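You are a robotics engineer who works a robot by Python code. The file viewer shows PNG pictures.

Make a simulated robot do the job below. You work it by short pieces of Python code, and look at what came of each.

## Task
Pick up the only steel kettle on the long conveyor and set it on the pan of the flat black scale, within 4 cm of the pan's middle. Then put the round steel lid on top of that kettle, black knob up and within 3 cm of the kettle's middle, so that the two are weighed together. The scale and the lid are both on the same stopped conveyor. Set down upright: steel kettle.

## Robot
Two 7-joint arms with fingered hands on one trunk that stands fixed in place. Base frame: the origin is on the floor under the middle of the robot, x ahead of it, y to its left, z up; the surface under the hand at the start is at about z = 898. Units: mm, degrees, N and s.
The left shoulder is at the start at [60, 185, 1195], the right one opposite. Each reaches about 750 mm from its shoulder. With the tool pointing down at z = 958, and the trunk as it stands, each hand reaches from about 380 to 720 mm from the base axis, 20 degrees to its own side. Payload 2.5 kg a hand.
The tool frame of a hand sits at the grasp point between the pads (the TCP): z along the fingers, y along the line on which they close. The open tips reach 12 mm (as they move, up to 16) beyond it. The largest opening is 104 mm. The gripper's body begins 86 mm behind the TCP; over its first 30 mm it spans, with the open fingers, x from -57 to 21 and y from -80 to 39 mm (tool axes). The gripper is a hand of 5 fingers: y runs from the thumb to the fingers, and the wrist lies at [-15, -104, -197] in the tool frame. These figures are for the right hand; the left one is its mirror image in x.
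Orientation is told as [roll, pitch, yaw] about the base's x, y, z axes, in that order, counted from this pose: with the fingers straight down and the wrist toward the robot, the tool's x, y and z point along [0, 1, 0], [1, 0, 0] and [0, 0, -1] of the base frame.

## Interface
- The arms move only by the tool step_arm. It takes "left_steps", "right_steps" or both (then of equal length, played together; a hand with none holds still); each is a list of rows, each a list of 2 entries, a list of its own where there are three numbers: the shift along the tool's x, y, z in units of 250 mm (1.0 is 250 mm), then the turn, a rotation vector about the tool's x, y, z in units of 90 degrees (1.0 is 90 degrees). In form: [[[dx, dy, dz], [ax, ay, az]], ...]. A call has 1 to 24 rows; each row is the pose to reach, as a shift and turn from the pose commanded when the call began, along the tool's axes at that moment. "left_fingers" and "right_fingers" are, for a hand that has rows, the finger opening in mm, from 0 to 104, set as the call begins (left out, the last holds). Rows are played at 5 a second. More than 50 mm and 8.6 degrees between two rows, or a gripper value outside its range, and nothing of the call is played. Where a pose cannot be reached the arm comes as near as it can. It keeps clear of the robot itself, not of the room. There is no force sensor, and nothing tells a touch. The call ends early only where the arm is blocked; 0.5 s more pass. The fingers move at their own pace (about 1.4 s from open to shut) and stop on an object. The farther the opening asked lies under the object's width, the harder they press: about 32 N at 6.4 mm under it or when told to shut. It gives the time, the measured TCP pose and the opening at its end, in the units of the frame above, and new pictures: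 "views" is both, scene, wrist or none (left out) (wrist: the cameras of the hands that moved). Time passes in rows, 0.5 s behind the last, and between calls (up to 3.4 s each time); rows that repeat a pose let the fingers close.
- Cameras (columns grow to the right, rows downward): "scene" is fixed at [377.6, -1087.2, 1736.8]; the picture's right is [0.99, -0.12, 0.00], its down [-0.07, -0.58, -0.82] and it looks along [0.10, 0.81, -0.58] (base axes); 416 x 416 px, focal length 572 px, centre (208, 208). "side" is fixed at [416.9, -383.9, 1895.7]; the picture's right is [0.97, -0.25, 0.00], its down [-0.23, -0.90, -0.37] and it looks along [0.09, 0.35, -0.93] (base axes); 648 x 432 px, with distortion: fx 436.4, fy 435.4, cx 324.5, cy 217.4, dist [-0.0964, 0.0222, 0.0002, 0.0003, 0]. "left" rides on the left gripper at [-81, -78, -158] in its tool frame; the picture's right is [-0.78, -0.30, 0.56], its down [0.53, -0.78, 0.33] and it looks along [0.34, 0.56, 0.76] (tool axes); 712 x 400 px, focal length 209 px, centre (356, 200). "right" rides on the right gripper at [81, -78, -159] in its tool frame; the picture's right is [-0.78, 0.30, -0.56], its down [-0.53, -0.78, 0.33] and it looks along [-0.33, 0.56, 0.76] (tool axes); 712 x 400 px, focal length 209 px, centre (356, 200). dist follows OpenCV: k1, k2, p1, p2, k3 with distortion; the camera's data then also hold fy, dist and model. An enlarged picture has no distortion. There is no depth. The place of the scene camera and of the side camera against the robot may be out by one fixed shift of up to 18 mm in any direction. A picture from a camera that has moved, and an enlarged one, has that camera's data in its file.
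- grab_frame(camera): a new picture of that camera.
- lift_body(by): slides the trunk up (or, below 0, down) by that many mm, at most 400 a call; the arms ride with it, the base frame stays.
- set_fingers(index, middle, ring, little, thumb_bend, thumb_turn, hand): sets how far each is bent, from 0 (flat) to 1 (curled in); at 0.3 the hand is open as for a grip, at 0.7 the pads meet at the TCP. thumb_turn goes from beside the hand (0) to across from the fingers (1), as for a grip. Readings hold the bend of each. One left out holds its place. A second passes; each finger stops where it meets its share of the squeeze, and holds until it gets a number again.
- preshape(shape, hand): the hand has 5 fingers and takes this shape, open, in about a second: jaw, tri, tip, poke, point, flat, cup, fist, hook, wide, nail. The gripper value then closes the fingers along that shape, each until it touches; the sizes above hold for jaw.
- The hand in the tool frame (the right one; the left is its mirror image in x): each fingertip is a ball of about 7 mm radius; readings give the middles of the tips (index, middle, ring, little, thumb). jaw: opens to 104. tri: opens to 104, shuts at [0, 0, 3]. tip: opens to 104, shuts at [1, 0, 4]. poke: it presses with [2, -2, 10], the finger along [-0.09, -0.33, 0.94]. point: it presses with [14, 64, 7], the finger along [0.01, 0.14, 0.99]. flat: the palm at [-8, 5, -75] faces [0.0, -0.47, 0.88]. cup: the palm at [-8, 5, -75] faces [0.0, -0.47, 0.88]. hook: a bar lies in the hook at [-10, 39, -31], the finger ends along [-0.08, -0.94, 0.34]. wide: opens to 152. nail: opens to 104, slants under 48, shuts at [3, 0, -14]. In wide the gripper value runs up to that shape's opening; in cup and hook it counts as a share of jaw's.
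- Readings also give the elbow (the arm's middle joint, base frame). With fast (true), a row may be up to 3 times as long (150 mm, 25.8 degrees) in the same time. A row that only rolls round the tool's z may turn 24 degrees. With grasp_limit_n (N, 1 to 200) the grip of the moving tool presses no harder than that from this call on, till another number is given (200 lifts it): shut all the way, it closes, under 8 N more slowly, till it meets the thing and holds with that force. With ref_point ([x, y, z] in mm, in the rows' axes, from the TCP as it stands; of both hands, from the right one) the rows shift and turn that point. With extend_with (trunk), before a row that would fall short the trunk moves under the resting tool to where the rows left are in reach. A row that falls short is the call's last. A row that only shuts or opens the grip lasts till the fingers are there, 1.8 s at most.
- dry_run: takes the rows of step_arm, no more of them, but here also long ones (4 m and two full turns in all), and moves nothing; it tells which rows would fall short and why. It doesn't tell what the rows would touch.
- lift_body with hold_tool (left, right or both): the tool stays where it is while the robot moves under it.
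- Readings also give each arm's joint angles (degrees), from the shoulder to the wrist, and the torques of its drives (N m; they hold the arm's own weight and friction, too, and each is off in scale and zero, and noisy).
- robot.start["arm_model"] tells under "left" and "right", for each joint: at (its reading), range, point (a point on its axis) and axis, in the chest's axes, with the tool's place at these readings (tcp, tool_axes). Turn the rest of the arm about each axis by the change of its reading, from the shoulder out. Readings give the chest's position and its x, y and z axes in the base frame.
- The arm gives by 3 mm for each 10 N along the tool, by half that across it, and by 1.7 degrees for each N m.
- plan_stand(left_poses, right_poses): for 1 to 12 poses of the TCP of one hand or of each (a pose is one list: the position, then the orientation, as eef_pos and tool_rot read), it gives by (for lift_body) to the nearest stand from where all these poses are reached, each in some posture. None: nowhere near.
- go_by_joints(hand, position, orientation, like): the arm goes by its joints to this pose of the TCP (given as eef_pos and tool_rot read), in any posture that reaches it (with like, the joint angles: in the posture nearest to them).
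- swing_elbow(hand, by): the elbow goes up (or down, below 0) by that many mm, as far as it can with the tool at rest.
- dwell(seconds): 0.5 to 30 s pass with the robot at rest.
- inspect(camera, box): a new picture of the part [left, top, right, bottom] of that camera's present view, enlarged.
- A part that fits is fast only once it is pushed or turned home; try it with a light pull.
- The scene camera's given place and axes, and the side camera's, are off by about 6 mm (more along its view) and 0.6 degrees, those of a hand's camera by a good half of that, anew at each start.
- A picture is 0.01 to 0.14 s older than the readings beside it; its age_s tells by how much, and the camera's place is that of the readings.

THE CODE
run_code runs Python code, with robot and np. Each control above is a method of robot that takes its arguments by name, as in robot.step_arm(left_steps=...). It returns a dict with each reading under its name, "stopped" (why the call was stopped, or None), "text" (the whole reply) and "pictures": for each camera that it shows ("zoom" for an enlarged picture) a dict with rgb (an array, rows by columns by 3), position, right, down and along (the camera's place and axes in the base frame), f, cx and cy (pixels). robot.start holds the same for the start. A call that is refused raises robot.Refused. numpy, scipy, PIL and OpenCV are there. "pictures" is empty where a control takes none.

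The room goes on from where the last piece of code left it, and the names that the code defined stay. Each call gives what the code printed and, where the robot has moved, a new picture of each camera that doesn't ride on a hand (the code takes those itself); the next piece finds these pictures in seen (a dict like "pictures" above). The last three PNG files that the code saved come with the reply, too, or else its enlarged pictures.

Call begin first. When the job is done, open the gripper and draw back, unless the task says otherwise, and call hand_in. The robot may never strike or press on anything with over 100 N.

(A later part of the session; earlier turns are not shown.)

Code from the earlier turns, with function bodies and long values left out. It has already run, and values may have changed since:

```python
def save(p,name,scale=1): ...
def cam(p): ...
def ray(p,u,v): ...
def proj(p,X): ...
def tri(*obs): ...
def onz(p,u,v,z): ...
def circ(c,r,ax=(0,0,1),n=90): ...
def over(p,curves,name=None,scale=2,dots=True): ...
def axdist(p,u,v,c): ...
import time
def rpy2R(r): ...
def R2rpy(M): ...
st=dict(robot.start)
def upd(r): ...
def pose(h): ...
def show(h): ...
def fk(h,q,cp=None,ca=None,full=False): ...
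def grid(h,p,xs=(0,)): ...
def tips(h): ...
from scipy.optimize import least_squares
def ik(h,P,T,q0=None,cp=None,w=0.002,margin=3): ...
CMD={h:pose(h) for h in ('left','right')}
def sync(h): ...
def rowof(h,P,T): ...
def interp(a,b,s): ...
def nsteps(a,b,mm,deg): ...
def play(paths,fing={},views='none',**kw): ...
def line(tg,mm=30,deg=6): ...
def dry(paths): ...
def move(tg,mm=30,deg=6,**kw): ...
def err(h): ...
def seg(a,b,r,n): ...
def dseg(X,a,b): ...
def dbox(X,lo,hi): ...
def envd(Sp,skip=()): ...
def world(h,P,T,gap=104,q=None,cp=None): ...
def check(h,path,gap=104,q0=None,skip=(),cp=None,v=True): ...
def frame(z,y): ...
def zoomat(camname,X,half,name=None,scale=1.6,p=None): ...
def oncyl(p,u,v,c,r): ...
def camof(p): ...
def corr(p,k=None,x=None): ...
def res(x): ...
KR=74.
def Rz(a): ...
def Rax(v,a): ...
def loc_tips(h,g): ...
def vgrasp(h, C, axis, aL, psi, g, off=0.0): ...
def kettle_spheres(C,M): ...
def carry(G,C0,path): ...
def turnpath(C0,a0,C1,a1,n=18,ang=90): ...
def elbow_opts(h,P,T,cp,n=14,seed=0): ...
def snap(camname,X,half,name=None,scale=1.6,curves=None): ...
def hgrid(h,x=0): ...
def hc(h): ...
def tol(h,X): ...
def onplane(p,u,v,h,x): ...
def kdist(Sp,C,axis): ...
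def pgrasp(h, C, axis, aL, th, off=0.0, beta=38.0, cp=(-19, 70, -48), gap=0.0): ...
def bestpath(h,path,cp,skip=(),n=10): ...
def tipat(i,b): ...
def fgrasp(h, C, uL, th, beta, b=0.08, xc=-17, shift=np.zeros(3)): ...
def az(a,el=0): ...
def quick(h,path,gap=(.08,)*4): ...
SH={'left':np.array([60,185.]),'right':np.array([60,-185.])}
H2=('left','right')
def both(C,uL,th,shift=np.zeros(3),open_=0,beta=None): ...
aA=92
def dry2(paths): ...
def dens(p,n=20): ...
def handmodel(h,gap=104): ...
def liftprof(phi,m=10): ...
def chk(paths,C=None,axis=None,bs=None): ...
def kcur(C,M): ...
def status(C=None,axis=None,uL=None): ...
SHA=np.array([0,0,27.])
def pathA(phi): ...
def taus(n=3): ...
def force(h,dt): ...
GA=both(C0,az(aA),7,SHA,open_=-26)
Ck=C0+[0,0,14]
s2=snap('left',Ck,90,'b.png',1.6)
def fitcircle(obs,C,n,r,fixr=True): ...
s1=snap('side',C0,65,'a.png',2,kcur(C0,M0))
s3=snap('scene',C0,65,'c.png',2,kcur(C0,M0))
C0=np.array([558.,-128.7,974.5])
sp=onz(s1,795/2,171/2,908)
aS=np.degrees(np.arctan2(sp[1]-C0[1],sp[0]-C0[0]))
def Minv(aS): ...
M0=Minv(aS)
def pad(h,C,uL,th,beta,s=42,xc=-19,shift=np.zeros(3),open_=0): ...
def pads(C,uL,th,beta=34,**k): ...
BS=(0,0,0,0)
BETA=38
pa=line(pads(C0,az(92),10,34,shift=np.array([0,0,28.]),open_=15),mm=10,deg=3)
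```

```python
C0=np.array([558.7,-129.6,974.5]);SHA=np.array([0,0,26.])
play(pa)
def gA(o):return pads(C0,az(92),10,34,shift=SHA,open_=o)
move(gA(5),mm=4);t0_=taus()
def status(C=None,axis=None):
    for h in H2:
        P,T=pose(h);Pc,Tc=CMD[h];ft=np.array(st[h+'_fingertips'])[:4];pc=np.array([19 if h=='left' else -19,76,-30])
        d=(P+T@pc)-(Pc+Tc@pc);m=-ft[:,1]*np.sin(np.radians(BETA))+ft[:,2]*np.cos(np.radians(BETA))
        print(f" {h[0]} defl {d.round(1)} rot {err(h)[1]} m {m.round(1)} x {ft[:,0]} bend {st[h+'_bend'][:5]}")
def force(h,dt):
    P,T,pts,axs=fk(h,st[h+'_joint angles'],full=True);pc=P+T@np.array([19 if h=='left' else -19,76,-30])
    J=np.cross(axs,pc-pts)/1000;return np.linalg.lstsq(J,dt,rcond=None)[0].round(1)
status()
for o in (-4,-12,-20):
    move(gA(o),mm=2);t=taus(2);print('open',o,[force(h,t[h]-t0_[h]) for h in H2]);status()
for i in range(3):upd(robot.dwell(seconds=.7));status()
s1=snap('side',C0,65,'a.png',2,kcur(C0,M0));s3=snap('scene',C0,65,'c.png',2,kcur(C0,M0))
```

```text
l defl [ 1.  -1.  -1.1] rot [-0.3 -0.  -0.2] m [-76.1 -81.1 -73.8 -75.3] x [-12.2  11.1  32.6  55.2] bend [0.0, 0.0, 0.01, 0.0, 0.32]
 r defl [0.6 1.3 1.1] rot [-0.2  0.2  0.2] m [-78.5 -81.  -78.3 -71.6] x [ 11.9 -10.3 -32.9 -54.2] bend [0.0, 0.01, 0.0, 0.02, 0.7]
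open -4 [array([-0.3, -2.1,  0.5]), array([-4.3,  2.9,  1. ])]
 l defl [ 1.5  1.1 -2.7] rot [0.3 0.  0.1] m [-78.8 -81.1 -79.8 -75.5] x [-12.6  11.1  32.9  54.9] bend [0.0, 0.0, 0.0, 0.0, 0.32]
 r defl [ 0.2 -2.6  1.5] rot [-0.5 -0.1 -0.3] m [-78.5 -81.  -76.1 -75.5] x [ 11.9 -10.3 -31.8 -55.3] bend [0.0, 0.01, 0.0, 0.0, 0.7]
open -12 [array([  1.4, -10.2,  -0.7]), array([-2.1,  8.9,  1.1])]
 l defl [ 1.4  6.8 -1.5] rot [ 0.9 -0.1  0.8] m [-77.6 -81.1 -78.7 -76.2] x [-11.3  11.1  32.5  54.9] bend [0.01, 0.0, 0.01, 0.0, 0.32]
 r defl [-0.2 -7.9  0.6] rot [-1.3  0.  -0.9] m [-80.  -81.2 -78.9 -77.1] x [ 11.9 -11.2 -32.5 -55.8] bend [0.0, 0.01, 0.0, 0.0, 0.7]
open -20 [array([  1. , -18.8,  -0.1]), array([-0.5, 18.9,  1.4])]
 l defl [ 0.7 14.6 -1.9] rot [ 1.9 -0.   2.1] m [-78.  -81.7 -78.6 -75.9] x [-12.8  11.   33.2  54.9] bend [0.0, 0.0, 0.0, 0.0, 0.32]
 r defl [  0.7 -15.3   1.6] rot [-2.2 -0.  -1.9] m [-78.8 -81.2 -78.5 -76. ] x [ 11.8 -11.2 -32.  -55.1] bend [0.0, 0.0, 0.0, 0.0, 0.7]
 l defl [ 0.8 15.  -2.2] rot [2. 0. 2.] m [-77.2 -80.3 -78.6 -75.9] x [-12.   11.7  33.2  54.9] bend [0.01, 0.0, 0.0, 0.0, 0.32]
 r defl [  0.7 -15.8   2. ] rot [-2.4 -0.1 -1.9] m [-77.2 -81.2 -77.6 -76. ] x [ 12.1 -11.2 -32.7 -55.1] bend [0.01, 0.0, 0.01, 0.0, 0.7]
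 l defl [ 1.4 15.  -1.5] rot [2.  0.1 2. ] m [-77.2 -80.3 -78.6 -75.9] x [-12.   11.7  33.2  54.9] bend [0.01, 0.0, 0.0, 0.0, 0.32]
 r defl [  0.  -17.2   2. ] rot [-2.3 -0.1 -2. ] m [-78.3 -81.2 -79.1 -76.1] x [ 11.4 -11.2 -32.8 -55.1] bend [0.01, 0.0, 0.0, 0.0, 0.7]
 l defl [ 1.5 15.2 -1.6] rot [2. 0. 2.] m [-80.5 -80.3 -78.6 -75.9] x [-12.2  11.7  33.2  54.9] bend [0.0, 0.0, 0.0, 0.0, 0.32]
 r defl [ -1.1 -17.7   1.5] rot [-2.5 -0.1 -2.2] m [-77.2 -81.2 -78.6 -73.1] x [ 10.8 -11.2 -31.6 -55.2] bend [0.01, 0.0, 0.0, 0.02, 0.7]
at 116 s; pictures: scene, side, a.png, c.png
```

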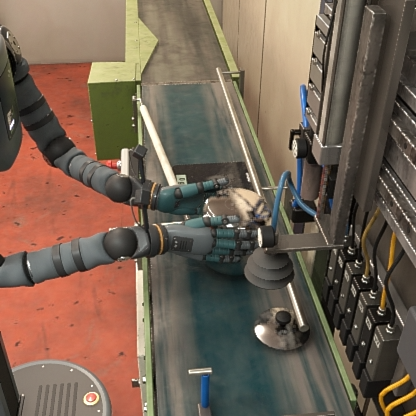

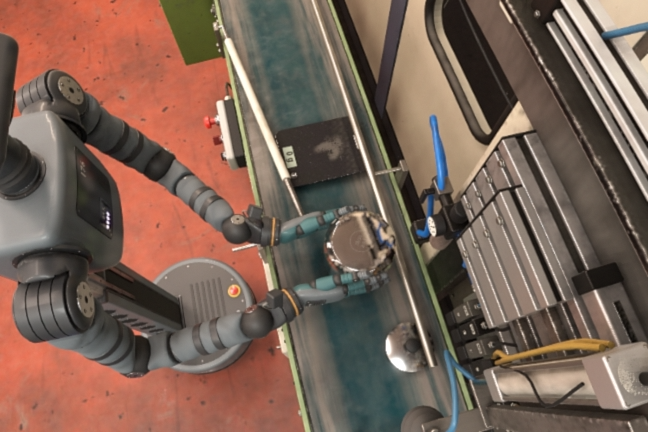

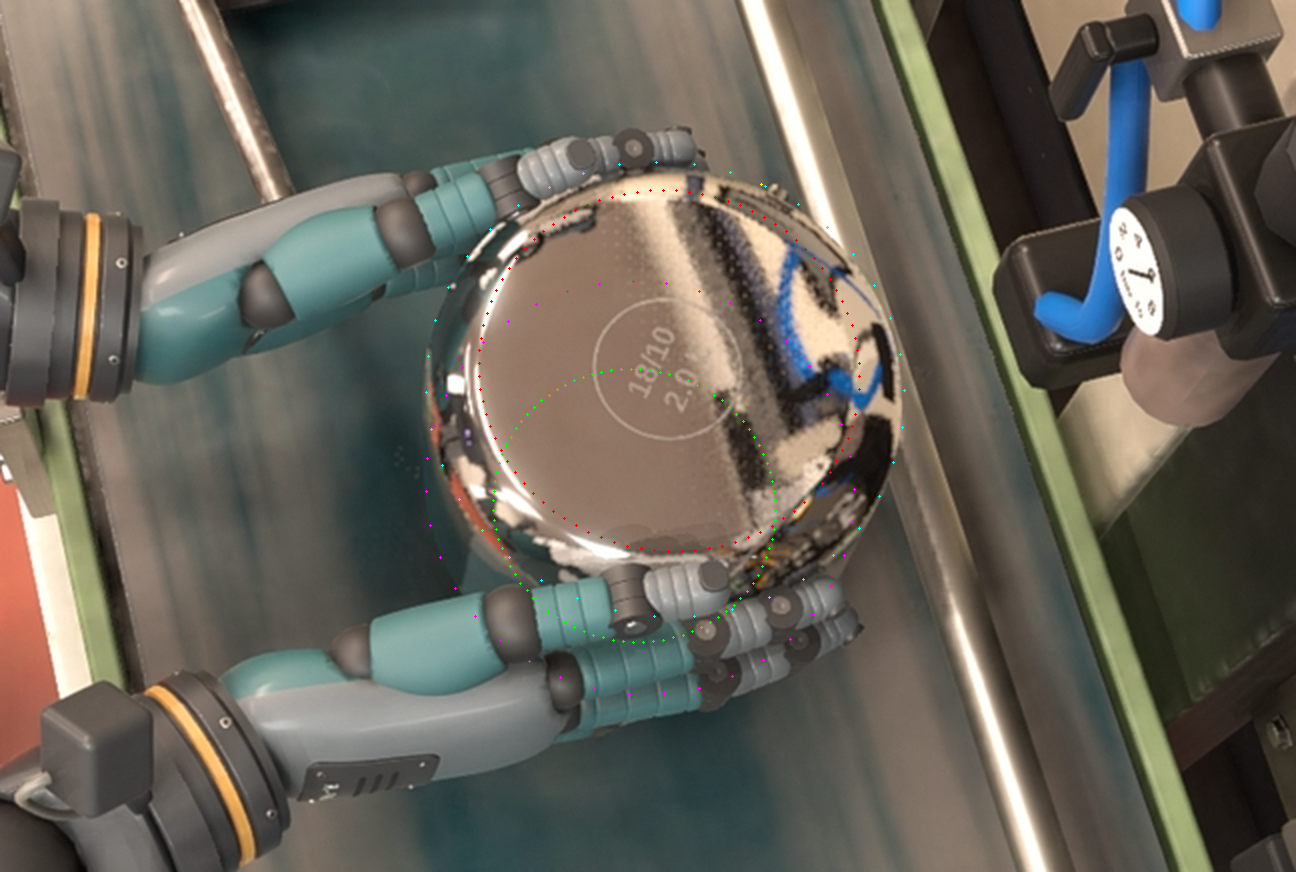

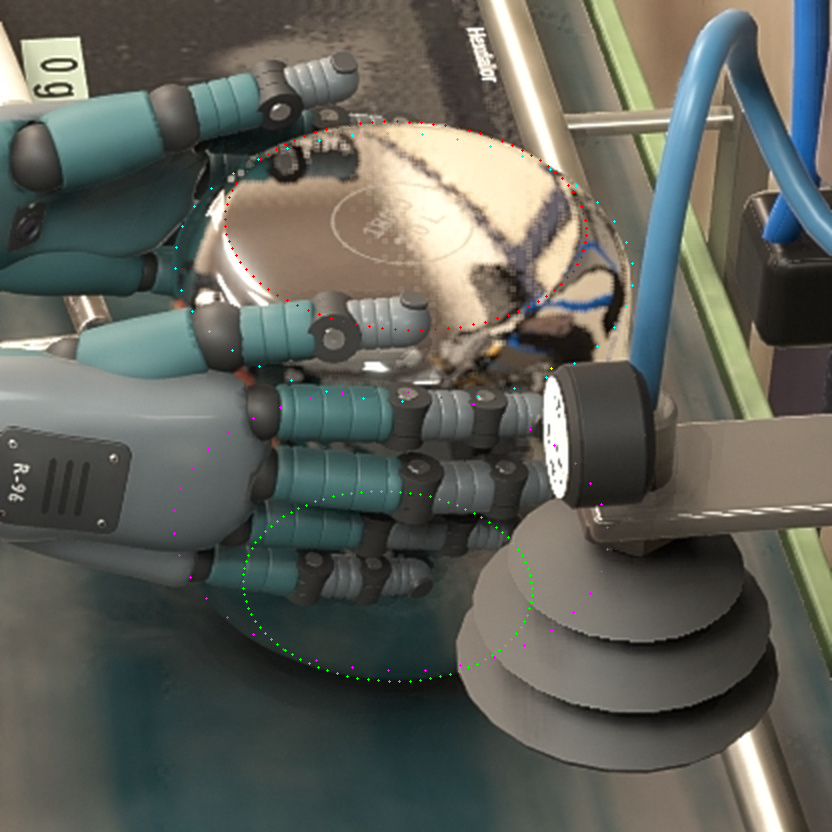

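```python
def PC(h):return np.array([19 if h=='left' else -19,76.5,-29.7])
def rotabout(G,h,Rm):
    P,T=G;c=P+T@PC(h);return c+Rm@(P-c),Rm@T
def gA2(o):
    G=pads(C0,az(92),10,34,shift=SHA,open_=o);f=az(2)
    return {h:rotabout(G[h],h,Rax(f,-2.3 if h=='left' else 2.6)) for h in H2}
GA=gA2(-24);move(GA,mm=1.5,deg=.6);t=taus(2);print([force(h,t[h]-t0_[h]) for h in H2]);status()
move({h:(GA[h][0]+[0,0,16],GA[h][1]) for h in H2},mm=3)
t=taus(3);print('lift',[force(h,t[h]-t0_[h]) for h in H2]);status()
Ck=C0+[0,0,14]
s1=snap('side',Ck,65,'a.png',1.6,kcur(Ck,M0));s3=snap('scene',Ck,65,'b.png',2,kcur(Ck,M0))
upd(robot.dwell(seconds=3));status()
s3=snap('scene',Ck,65,'c.png',2,kcur(Ck,M0))
```

```text
[array([  0.9, -24.3,   0. ]), array([-1.7, 25.5,  1.5])]
 l defl [ 1.  18.  -1.5] rot [3.2 0.  2.6] m [-79.3 -80.4 -78.9 -75.4] x [-10.9  11.2  32.8  54.7] bend [0.0, 0.0, 0.0, 0.0, 0.32]
 r defl [ -0.4 -22.    3.9] rot [-3.3 -0.  -2.7] m [-77.6 -81.2 -78.9 -73.9] x [ 12.4 -11.2 -33.  -54.9] bend [0.0, 0.0, 0.0, 0.0, 0.7]
lift [array([  1.2, -24.4,   2.4]), array([-0.8, 24.1,  2. ])]
 l defl [ 0.6 18.6 -3.3] rot [3.2 0.4 2.6] m [-78.2 -80.4 -79.2 -76. ] x [-12.3  11.2  33.1  55.7] bend [0.0, 0.0, 0.0, 0.0, 0.32]
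 r defl [ -0.9 -19.4   1. ] rot [-3.5 -0.4 -2.5] m [-77.6 -81.2 -78.3 -76. ] x [ 11.7 -11.2 -33.2 -54.8] bend [0.0, 0.0, 0.0, 0.0, 0.7]
 l defl [ 0.8 18.8 -3.3] rot [3.3 0.4 2.6] m [-78.2 -80.4 -78.1 -75.9] x [-12.3  11.2  33.4  54.9] bend [0.0, 0.0, 0.01, 0.0, 0.32]
 r defl [ -1.  -19.6   0.8] rot [-3.6 -0.1 -2.5] m [-77.6 -81.2 -79.1 -75.9] x [ 11.7 -11.2 -31.8 -56.7] bend [0.0, 0.0, 0.0, 0.0, 0.7]
at 125 s; pictures: scene, side, a.png, b.png, c.png
```

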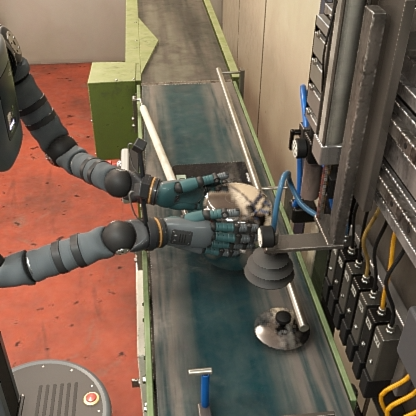

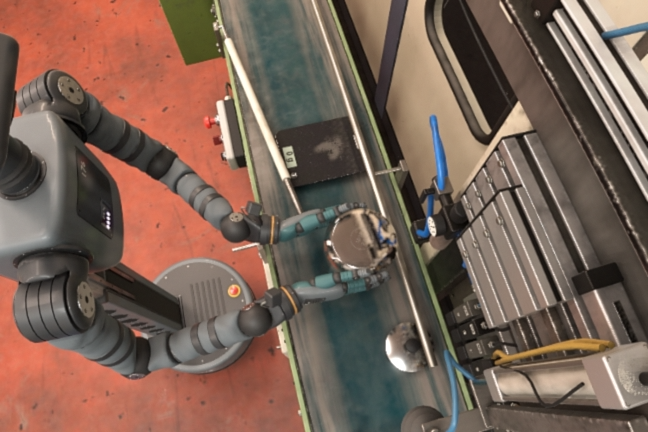

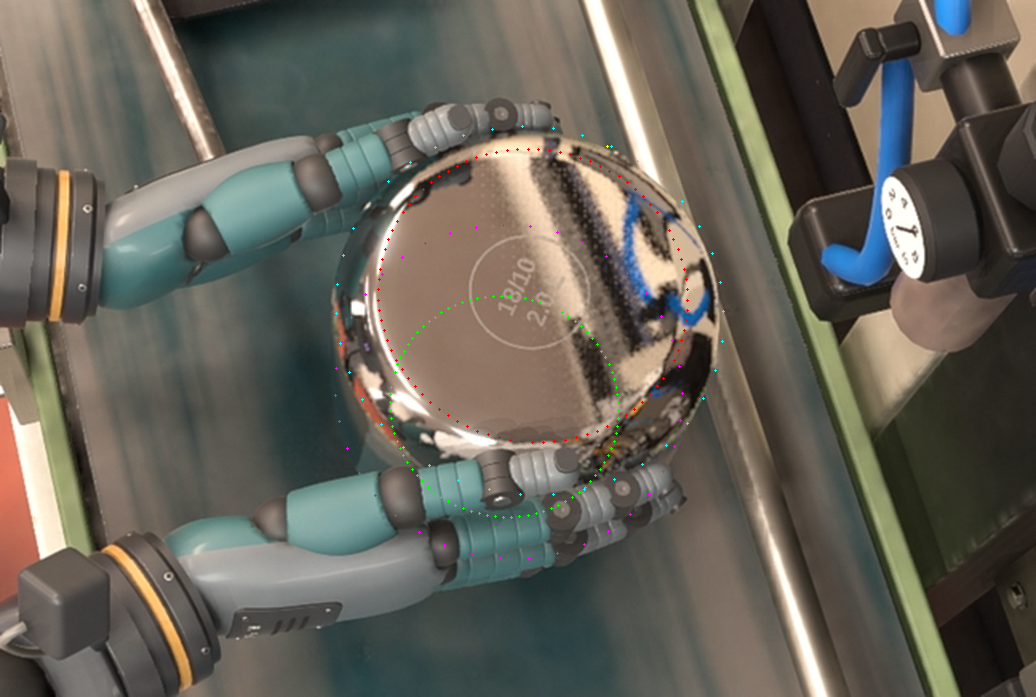

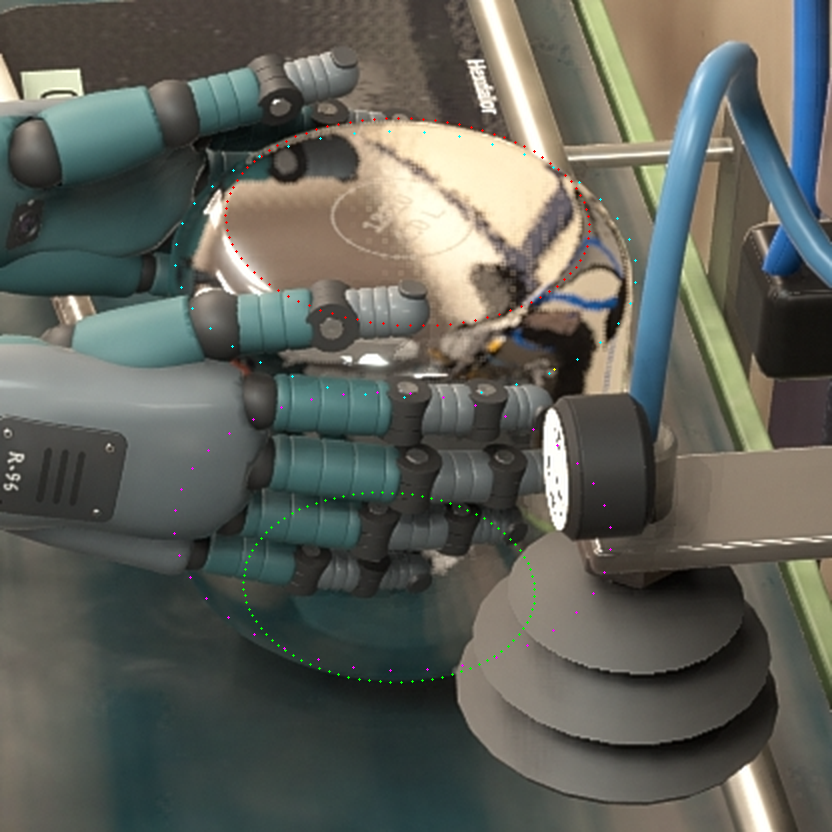

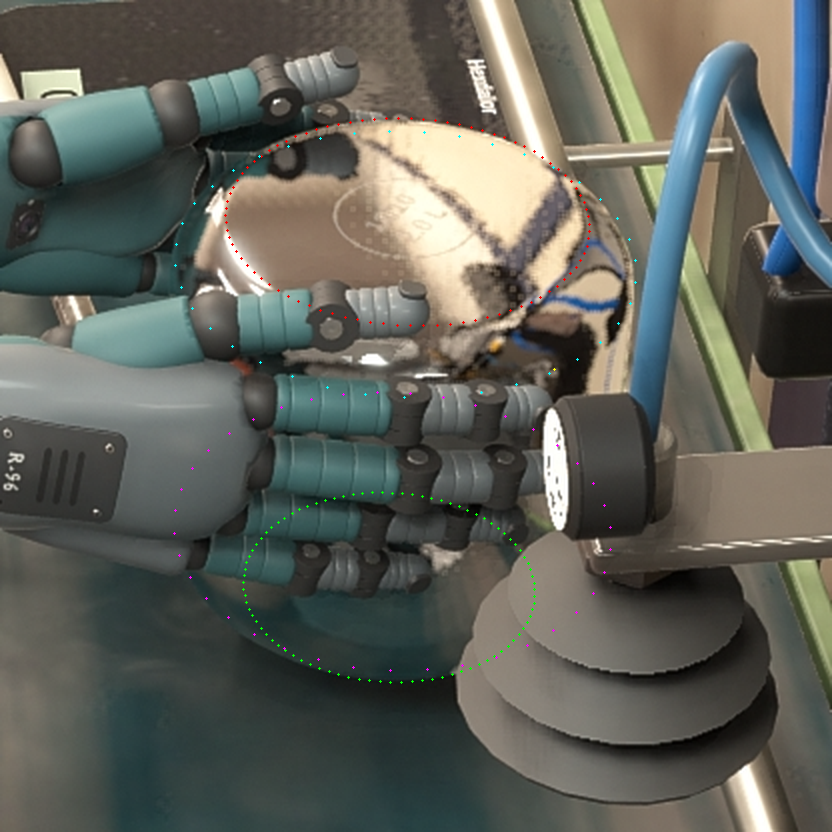

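```python
rg=np.random.default_rng(2);res_=[];t0=time.time()
for it in range(4000):
    C1=np.array([rg.uniform(440,490),rg.uniform(-230,-150),972]);a1=rg.uniform(85,115);thA=rg.uniform(0,5);thB=rg.uniform(5,22);roll=rg.uniform(3,10)
    C2=np.array([rg.uniform(440,480),rg.uniform(-200,-135),974.5]);a2=rg.uniform(90,120)
    sc=[];info=[]
    for h in H2:
        pA=[pad(h,C1,az(a1),thA+90,37,shift=az(a1-90)*5)]
        G=pad(h,C1,az(a1,roll),thB,37);pB=carry(G,C1,[(C1,np.eye(3)),(C2,Rz(a2-a1)@Rax(az(a1),90)@Rax(az(a1-90),-roll))])
        for p in (pA,pB):
            d,W=quick(h,p,BS);rr=np.linalg.norm(W[-1,:2]-SH[h]);sc+=[d[0],(515-rr)*.7];info.append((d,round(rr),W[0].round().tolist()))
    kk=[np.linalg.norm(C2[:2]-[465,-48])-81,-52-C2[1]-74]
    res_.append((round(min(sc+kk),1),C1[:2].round().tolist(),round(a1),round(thA),round(thB),round(roll),C2[:2].round().tolist(),round(a2),info))
    if time.time()-t0>50:break
res_.sort(key=lambda x:-x[0]);print(it)
for x in res_[:8]:print(x)
```

```text
3440
(26, [460.0, -186.0], 107, 4, 11, 4, [440.0, -175.0], 115, [((35, 'belt'), 478, [454.0, -85.0, 1216.0]), ((32, 'rod'), 458, [203.0, -166.0, 1028.0]), ((35, 'belt'), 461, [513.0, -274.0, 1216.0]), ((26, 'belt'), 470, [261.0, -354.0, 1014.0])])
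(np.float64(25.3), [440.0, -208.0], 104, 4, 9, 3, [445.0, -197.0], 113, [((35, 'belt'), 479, [441.0, -105.0, 1216.0]), ((36, 'belt'), 473, [183.0, -174.0, 1020.0]), ((35, 'belt'), 444, [490.0, -297.0, 1216.0]), ((26, 'belt'), 470, [232.0, -366.0, 1009.0])])
(25, [466.0, -186.0], 110, 4, 9, 5, [447.0, -169.0], 104, [((35, 'belt'), 478, [455.0, -84.0, 1216.0]), ((25, 'nearrail'), 473, [207.0, -177.0, 1023.0]), ((28, 'reg'), 470, [522.0, -271.0, 1216.0]), ((25, 'belt'), 458, [273.0, -363.0, 1007.0])])
(24, [447.0, -206.0], 104, 0, 9, 5, [440.0, -195.0], 114, [((35, 'belt'), 474, [433.0, -107.0, 1217.0]), ((37, 'belt'), 466, [190.0, -170.0, 1021.0]), ((35, 'belt'), 435, [479.0, -300.0, 1217.0]), ((24, 'belt'), 465, [236.0, -361.0, 1005.0])])
(23, [447.0, -218.0], 114, 2, 10, 6, [442.0, -182.0], 109, [((35, 'belt'), 475, [424.0, -121.0, 1217.0]), ((37, 'belt'), 470, [190.0, -229.0, 1028.0]), ((35, 'belt'), 458, [503.0, -302.0, 1217.0]), ((23, 'belt'), 463, [268.0, -409.0, 1006.0])])
(23, [463.0, -170.0], 104, 3, 6, 6, [455.0, -174.0], 112, [((24, 'nearrail'), 473, [459.0, -69.0, 1216.0]), ((24, 'nearrail'), 461, [204.0, -134.0, 1010.0]), ((35, 'belt'), 453, [506.0, -261.0, 1216.0]), ((23, 'belt'), 463, [251.0, -326.0, 990.0])])
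(23, [468.0, -192.0], 114, 0, 10, 6, [444.0, -195.0], 111, [((35, 'belt'), 471, [437.0, -97.0, 1217.0]), ((37, 'belt'), 476, [210.0, -203.0, 1029.0]), ((34, 'reg'), 466, [516.0, -279.0, 1217.0]), ((23, 'belt'), 471, [289.0, -383.0, 1008.0])])
(22, [447.0, -216.0], 108, 2, 10, 7, [444.0, -167.0], 100, [((35, 'belt'), 479, [432.0, -116.0, 1217.0]), ((23, 'nearrail'), 481, [189.0, -204.0, 1030.0]), ((35, 'belt'), 451, [495.0, -304.0, 1217.0]), ((22, 'belt'), 453, [251.0, -391.0, 1007.0])])
at 125 s; pictures: none, as the robot has not moved
```

```python
def turnB_path(C1,a1,roll,C2,a2,n=9):
    out=[(C1,np.eye(3))]
    for s in np.linspace(0,1,n+1):
        p=np.radians(90*s);zc_=898+61.5*np.sin(p)+59*np.cos(p)+15+8
        out.append((np.array([*(C1+(C2-C1)*s)[:2],zc_]),Rz((a2-a1)*s)@Rax(az(a1),90*s)@Rax(az(a1-90),-roll*s)))
    out.append((C2,out[-1][1]));return out
for C1,a1,thB in [(np.array([455,-170,972.]),92,10),(np.array([458,-175,972.]),100,10),(np.array([465,-185,972.]),107,10)]:
    C2=np.array([452,-172,974.5]);GB=pads(C1,az(a1,4),thB,34,open_=-24)
    pB={h:carry(GB[h],C1,turnB_path(C1,a1,4,C2,108)) for h in H2};print(C1,a1);dry2(pB)
    GE=pads(C1,az(a1),92,34,open_=-24);dry2({h:[GE[h]] for h in H2})
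```

```text
[ 455. -170.  972.] 92
every row is in reach
every row is in reach
[ 458. -175.  972.] 100
left hand would fall short: row 1, 2, 3, 4, 5, 6, 7, 8, 9, 10 (row 1: the arm would meet the robot's body; short by 29.0 mm and 2.0 degrees; another posture of the arm reaches the last pose; with extend_with the robot looks for a place from which the rows are in reach)
every row is in reach
[ 465. -185.  972.] 107
left hand would fall short: row 1, 2, 3, 4, 5, 6, 7, 8, 9, 10 (row 1: the arm would meet the robot's body; short by 68.0 mm and 9.0 degrees; another posture of the arm reaches the last pose; with extend_with the robot looks for a place from which the rows are in reach)
every row is in reach
at 125 s; pictures: scene, side
```

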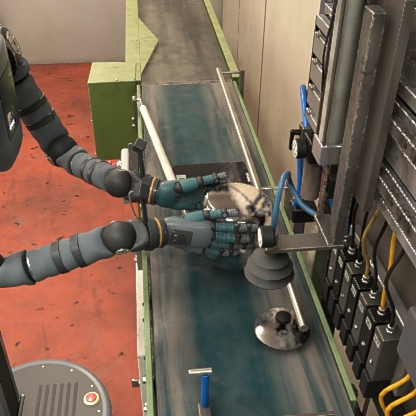

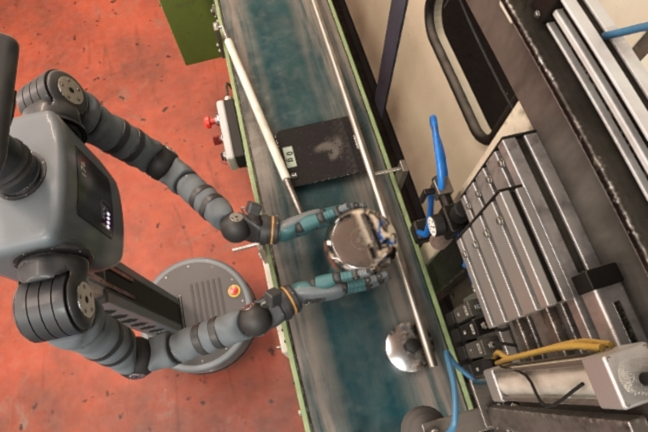

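```python
Cm=np.array([508,-168,974.5])
def dens_path(keys,mm=10,deg=3):
    out=[]
    for a,b in zip(keys[:-1],keys[1:]):
        n=nsteps(a,b,mm,deg);out+=[interp(a,b,(i+1)/n) for i in range(n)]
    return out
keys=[(C0+[0,0,16],np.eye(3)),(C0+[-4,0,24],np.eye(3)),(Cm+[0,0,24],Rz(5)),(Cm+[0,0,10],Rz(5))]
kp=dens_path(keys,6,1.5);pa={h:carry(GA[h],C0,kp) for h in H2};chk(pa);t=dry(pa);print(t[:200])
assert t.startswith('every row')
play(pa);status()
Ck=Cm+[0,0,8];M1=Rz(5)@M0
s1=snap('side',Ck,65,'a.png',1.6,kcur(Ck,M1));s3=snap('scene',Ck,65,'b.png',2,kcur(Ck,M1))
```

```text
left ikerr 0.0 q [ 16. -11. -61.  84. -61. -54. 165.] [('nearrail', 43), ('rod', 48), ('post', 62), ('farrail', 68)]
right ikerr 0.0 q [-13.  29.   2. 112.  77. -24.  47.] [('farrail', 64), ('reg', 66), ('belt', 69), ('side', 97)]
every row is in reach
left fingertips at the last pose, as now bent (base frame): [[526.0, -108.0, 1037.0], [533.0, -108.0, 1012.0], [520.0, -111.0, 993.0], [492.0, -116.0, 975.0], [487.0, -115.0, 107
 l defl [ 0.6 17.  -4.6] rot [3.  0.6 2.5] m [-79.3 -80.4 -78.1 -75.9] x [-12.1  11.2  33.4  54.9] bend [0.0, 0.0, 0.01, 0.0, 0.32]
 r defl [  1.  -20.7   2. ] rot [-3.9 -0.4 -2.6] m [-78.2 -81.2 -79.1 -75.6] x [ 12.3 -11.2 -33.8 -55. ] bend [0.0, 0.0, 0.0, 0.0, 0.7]
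at 128 s; pictures: scene, side, a.png, b.png
```

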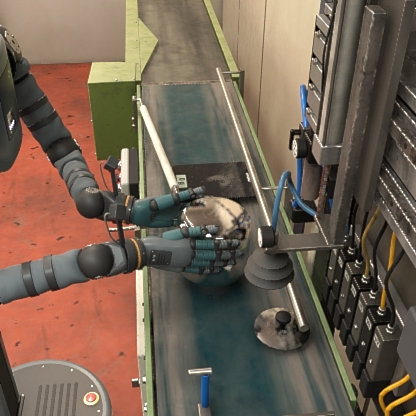

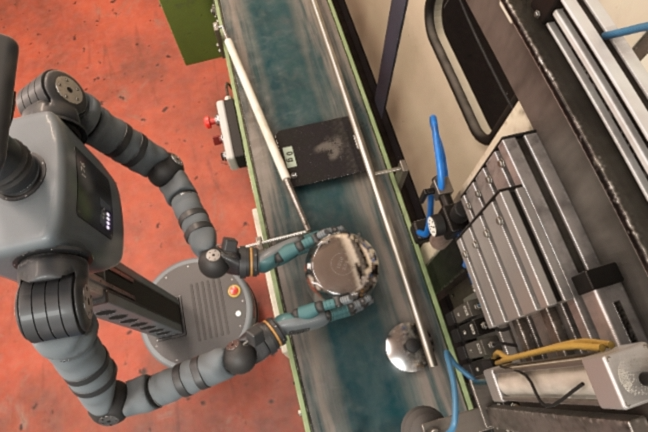

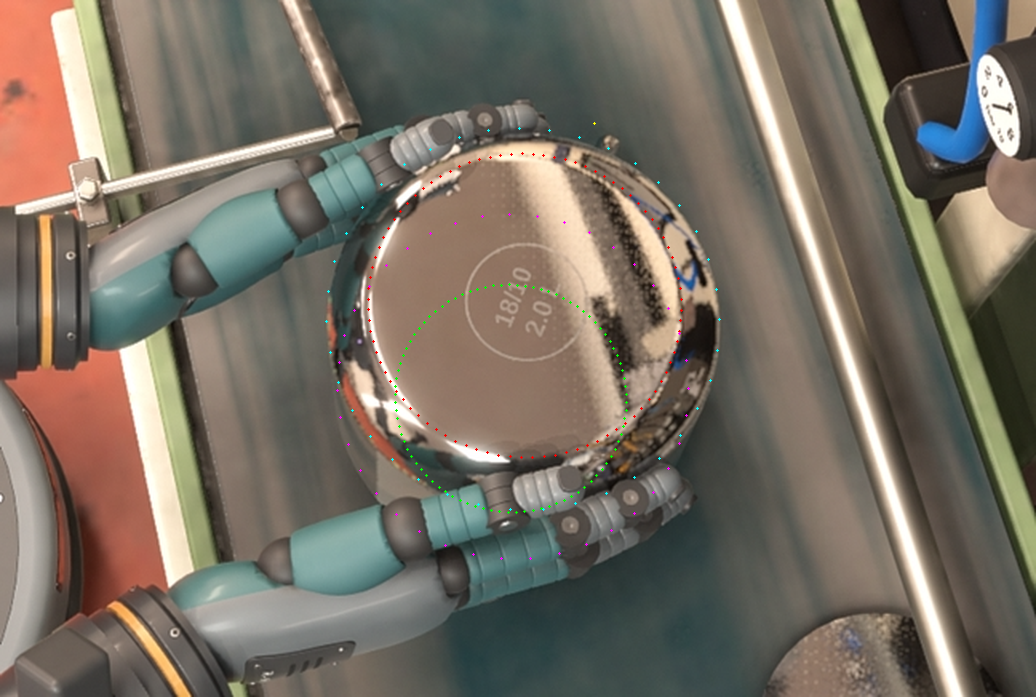

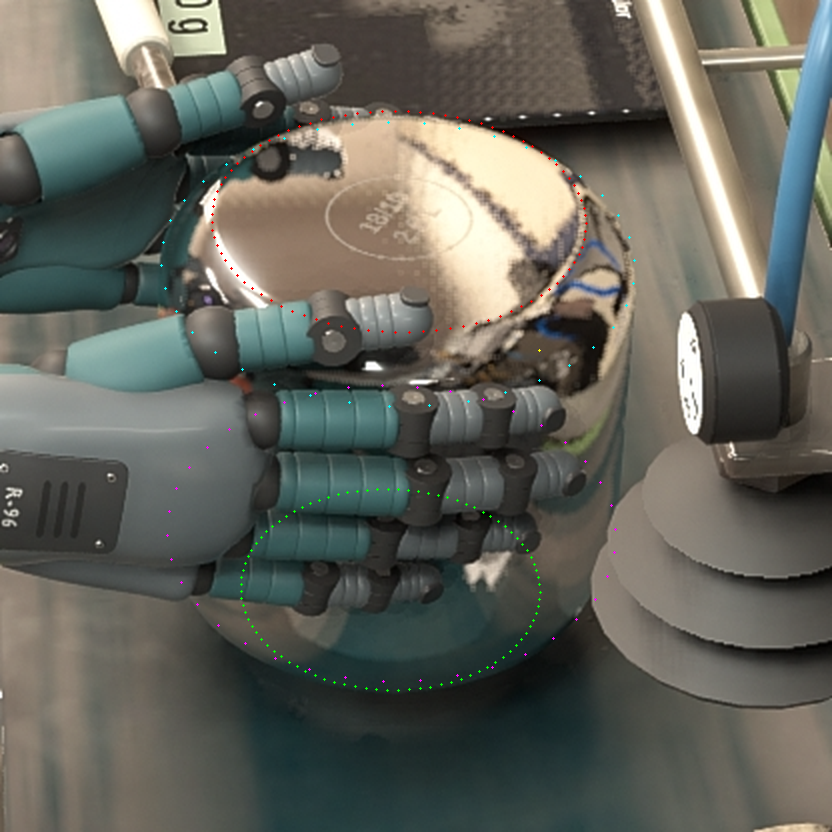

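```python
show('left')
keys=[(Cm+[0,0,10],Rz(5)),(Cm+[0,0,8],Rz(8)),(Cm+[0,0,0],Rz(8))]
kp=dens_path(keys,2,1);pa={h:carry(GA[h],C0,kp) for h in H2};t=dry(pa);print(t[:100]);assert t.startswith('every row')
play(pa);status()
def at(G,C_from,C_to,Rm):return {h:carry(G[h],C_from,[(C_to,Rm)])[0] for h in H2}
move(at(gA(2),C0,Cm,Rz(8)),mm=2.5,deg=.6);status()
move(at(gA(16),C0,Cm,Rz(8)),mm=5)
M1=Rz(8)@M0
s1=snap('side',Cm,65,'a.png',2,kcur(Cm,M1));s3=snap('scene',Cm,65,'b.png',2,kcur(Cm,M1))
```

```text
left pos [471.5, -175.2, 1032.0] rot [-83.6, 8.0, 44.0] gap 0.0 bend [0.0, 0.0, 0.01, 0.0, 0.32, 0.0] 
  q [25.4, -5.2, -72.0, 85.9, -52.7, -66.5, 169.1] tau [8.39, -17.04, -3.75, 10.06, -0.6, 6.32, 0.49] elbow [179.6, 140.3, 1036.8] stopped None chest [4.2, -2.1, 1274.9]
left hand would fall short: row 5, 6, 7, 8 (row 5: the arm would meet the robot's body; short by 4.0
Traceback (most recent call last):
  File "code39", line 4, in <module>
    kp=dens_path(keys,2,1);pa={h:carry(GA[h],C0,kp) for h in H2};t=dry(pa);print(t[:100]);assert t.startswith('every row')
                                                                                                 ~~~~~~~~~~~~^^^^^^^^^^^^^
AssertionError
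at 128 s; pictures: scene, side
```

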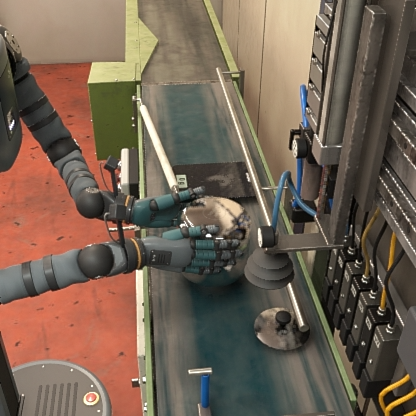

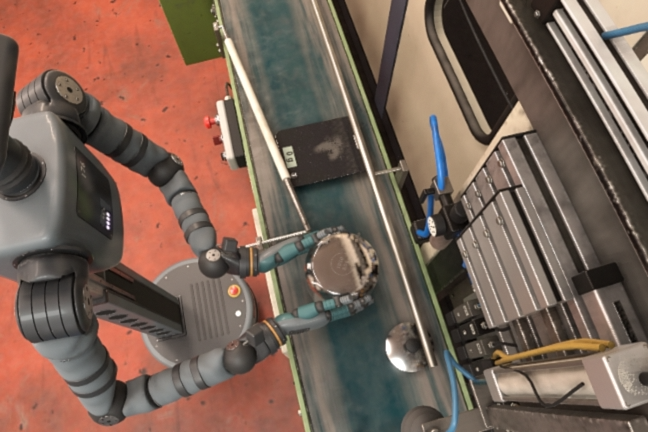

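```python
keys=[(Cm+[0,0,10],Rz(5)),(Cm+[0,0,0],Rz(5))]
kp=dens_path(keys,2,1);pa={h:carry(GA[h],C0,kp) for h in H2};t=dry(pa);print(t[:100]);assert t.startswith('every row')
play(pa);status()
def at(G,C_from,C_to,Rm):return {h:carry(G[h],C_from,[(C_to,Rm)])[0] for h in H2}
move(at(gA(2),C0,Cm,Rz(5)),mm=2.5,deg=.6);status()
move(at(gA(16),C0,Cm,Rz(5)),mm=5)
M1=Rz(5)@M0
s1=snap('side',Cm,65,'a.png',2,kcur(Cm,M1));s3=snap('scene',Cm,65,'b.png',2,kcur(Cm,M1))
```

```text
left hand would fall short: row 5 (row 5: the arm would meet the robot's body; short by 4.0 mm and 0
Traceback (most recent call last):
  File "code40", line 3, in <module>
    kp=dens_path(keys,2,1);pa={h:carry(GA[h],C0,kp) for h in H2};t=dry(pa);print(t[:100]);assert t.startswith('every row')
                                                                                                 ~~~~~~~~~~~~^^^^^^^^^^^^^
AssertionError
at 128 s; pictures: scene, side
```

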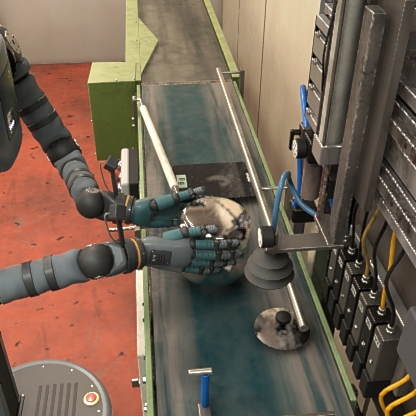

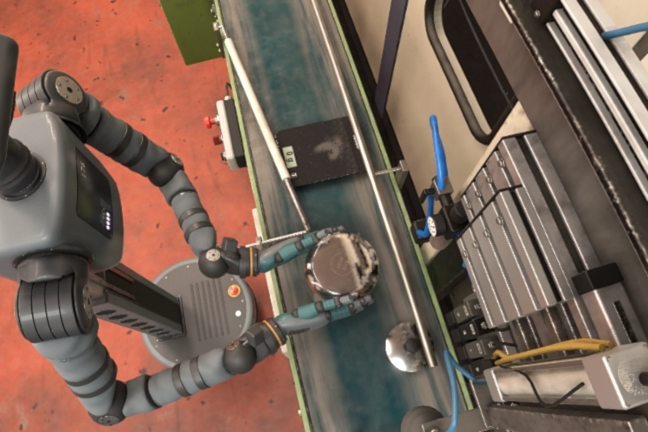

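```python
def at(G,C_from,C_to,Rm):return {h:carry(G[h],C_from,[(C_to,Rm)])[0] for h in H2}
Cn=np.array([516,-158,974.5])
keys=[(Cm+[0,0,10],Rz(5)),(Cn+[0,0,10],Rz(5)),(Cn+[0,0,0],Rz(5))]
kp=dens_path(keys,2.5,1);pa={h:carry(GA[h],C0,kp) for h in H2};t=dry(pa);print(t[:300]);assert t.startswith('every row')
play(pa);status();Cm=Cn
move(at(gA(2),C0,Cm,Rz(5)),mm=2.5,deg=.6);status()
move(at(gA(14),C0,Cm,Rz(5)),mm=5)
M1=Rz(5)@M0
s1=snap('side',Cm,65,'a.png',2,kcur(Cm,M1));s3=snap('scene',Cm,65,'b.png',2,kcur(Cm,M1))
```

```text
every row is in reach
left fingertips at the last pose, as now bent (base frame): [[534.0, -97.0, 1027.0], [541.0, -98.0, 1002.0], [528.0, -101.0, 983.0], [500.0, -106.0, 965.0], [495.0, -105.0, 1062.0]]
right fingertips at the last pose, as now bent (base frame): [[547.0, -213.0, 1027.0], [554.0, -
 l defl [-0.5 17.5 -2.3] rot [3.2 0.4 2.4] m [-79.5 -80.4 -78.1 -73.7] x [-12.8  11.2  33.4  52.8] bend [0.0, 0.0, 0.0, 0.01, 0.32]
 r defl [  0.3 -22.9   4. ] rot [-3.9 -0.5 -2.7] m [-79.4 -81.2 -79.1 -77.2] x [ 11.3 -11.2 -33.8 -55.2] bend [0.0, 0.0, 0.0, 0.0, 0.7]
 l defl [ 0.5  2.8 -2.4] rot [0.5 0.2 0.2] m [-79.2 -80.4 -79.1 -67.4] x [-11.1  11.2  33.6  53.8] bend [0.01, 0.0, 0.0, 0.11, 0.32]
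 r defl [ 0.1 -4.1 -0.3] rot [-0.8  0.2 -0.5] m [-77.6 -81.2 -78.3 -66.8] x [ 13.  -11.2 -32.9 -52.1] bend [0.0, 0.0, 0.0, 0.1, 0.7]
at 135 s; pictures: scene, side, a.png, b.png
```

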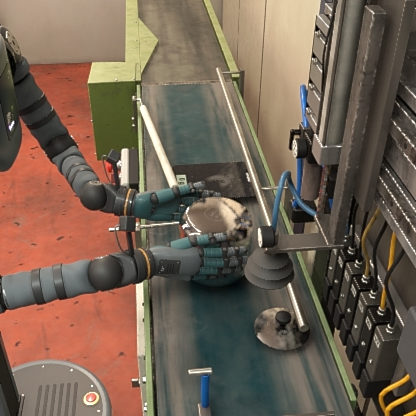

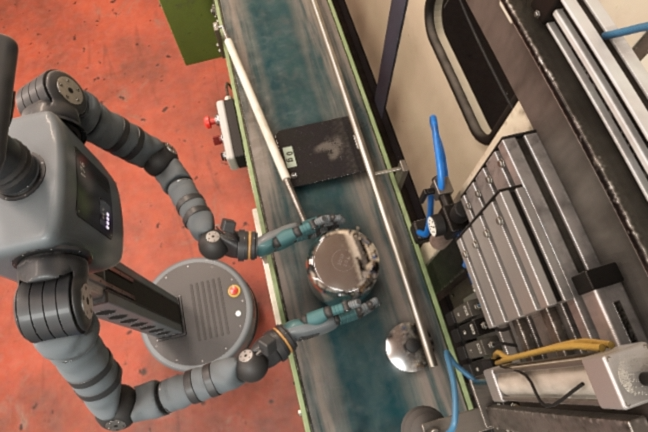

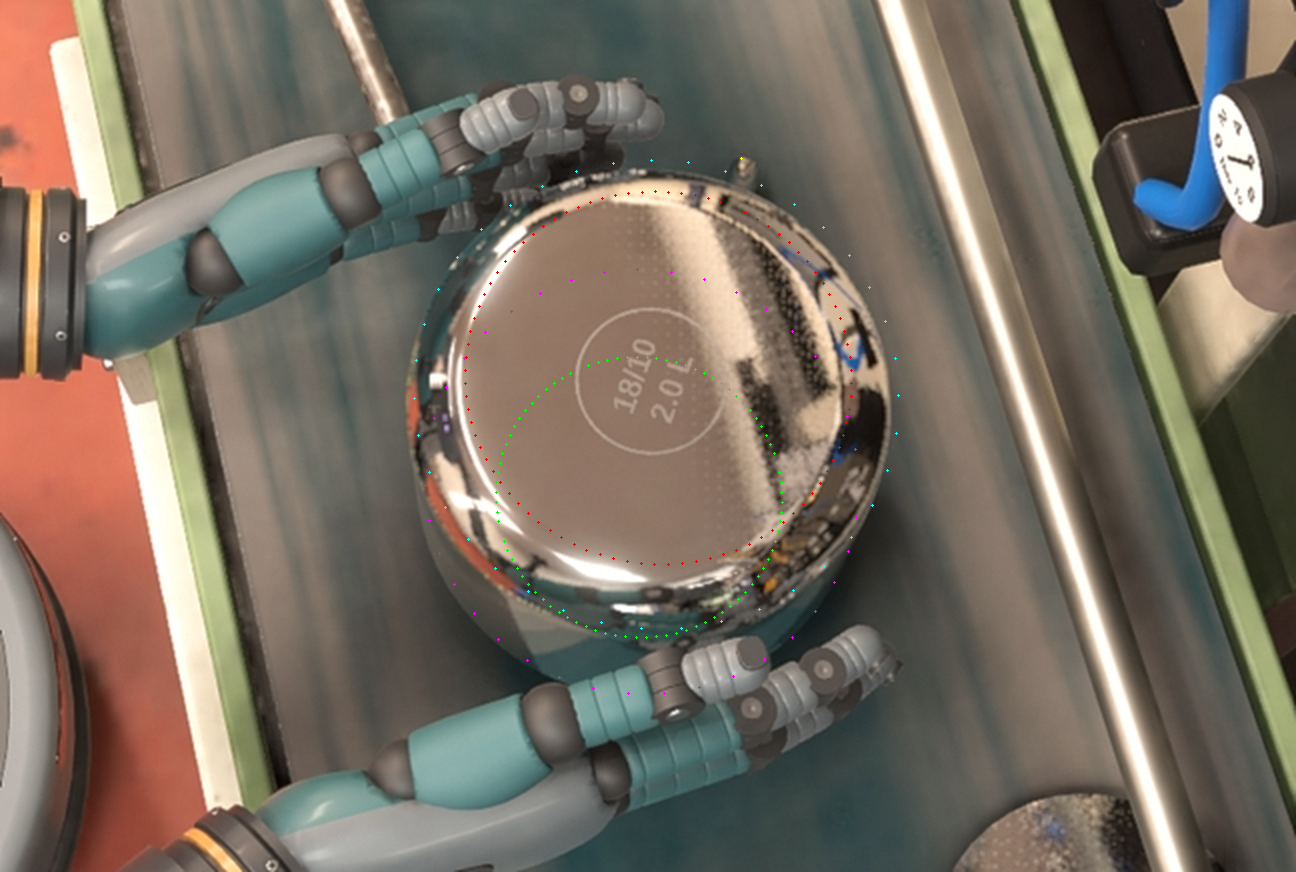

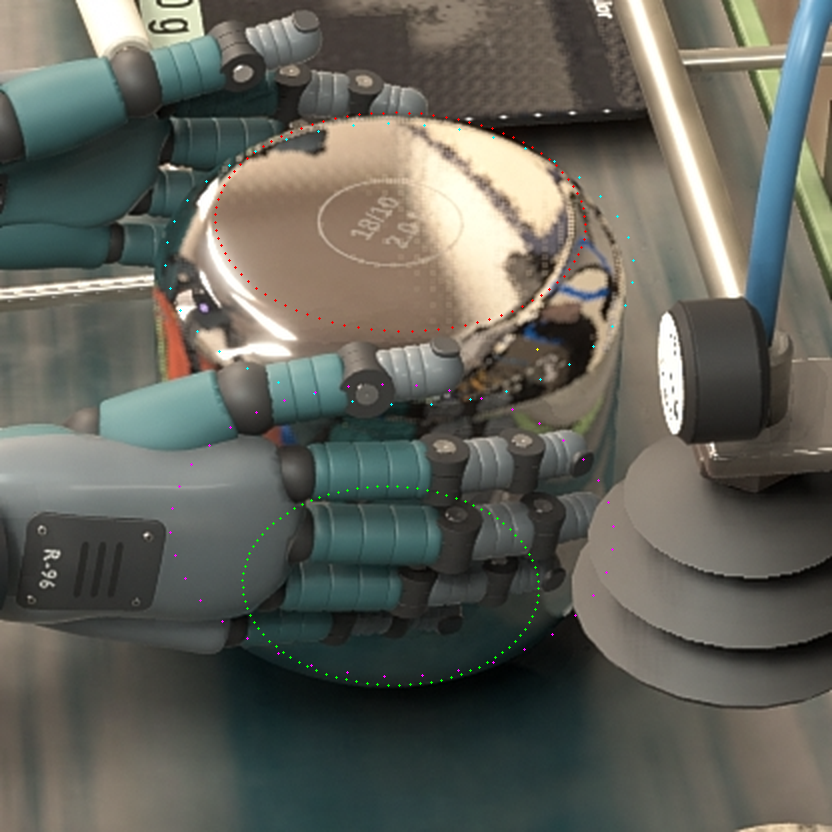

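```python
print(tri((s1,650/2,381/2),(s3,390/2,223/2)),onz(s1,745/2,162/2,908))
Cm=np.array([*onz(s1,650/2,381/2,1051)[:2],974.5]);sp=onz(s1,745/2,162/2,908);aS=np.degrees(np.arctan2(sp[1]-Cm[1],sp[0]-Cm[0]));print(Cm,aS)
def padsq(C,uL,th,o,shift=np.zeros(3),s=42,k=None,beta=34):
    G=pads(C,uL,th,beta,shift=shift,open_=o,s=s);f0=np.cross(uL,[0,0,1.]);f0/=np.linalg.norm(f0);up=np.cross(f0,uL)
    f=f0*np.cos(np.radians(th))-up*np.sin(np.radians(th));k=np.clip(-o/24,0,1) if k is None else k
    return {h:rotabout(G[h],h,Rax(f,k*(-2.3 if h=='left' else 2.6))) for h in H2}
def short(t):
    l=[x for x in t.split('\n') if 'fingertips' not in x];return ' | '.join(x[:150] for x in l)
def drylist(paths):return short(robot.dry_run(**{h+'_steps':[rowof(h,*x) for x in p] for h,p in paths.items()})['text'])
for dz in (-18,40,100,160):
  for (x,y,a1,thB) in [(460,-170,92,10),(460,-170,82,10),(480,-165,80,12),(480,-165,72,12),(460,-170,82,20)]:
    G=padsq(np.array([x,y,972.+dz]),az(a1,4),thB,-24)
    n=12;p={'left':[interp(CMD['left'],G['left'],(i+1)/n) for i in range(n)]}
    print(dz,(x,y,a1,thB),drylist(p))
```

```text
(array([ 512.7, -159.4, 1050.2]), [0.2, 0.2]) [583.9 -50.9 908. ]
[ 512.9 -159.6  974.5] 56.848479804710635
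-18 (460, -170, 92, 10) every row is in reach
-18 (460, -170, 82, 10) every row is in reach
-18 (480, -165, 80, 12) every row is in reach
-18 (480, -165, 72, 12) every row is in reach
-18 (460, -170, 82, 20) every row is in reach
40 (460, -170, 92, 10) every row is in reach
40 (460, -170, 82, 10) every row is in reach
40 (480, -165, 80, 12) every row is in reach
40 (480, -165, 72, 12) every row is in reach
40 (460, -170, 82, 20) every row is in reach
100 (460, -170, 92, 10) every row is in reach
100 (460, -170, 82, 10) every row is in reach
100 (480, -165, 80, 12) every row is in reach
100 (480, -165, 72, 12) every row is in reach
100 (460, -170, 82, 20) every row is in reach
160 (460, -170, 92, 10) every row is in reach
160 (460, -170, 82, 10) every row is in reach
160 (480, -165, 80, 12) every row is in reach
160 (480, -165, 72, 12) every row is in reach
160 (460, -170, 82, 20) every row is in reach
at 135 s; pictures: scene, side
```

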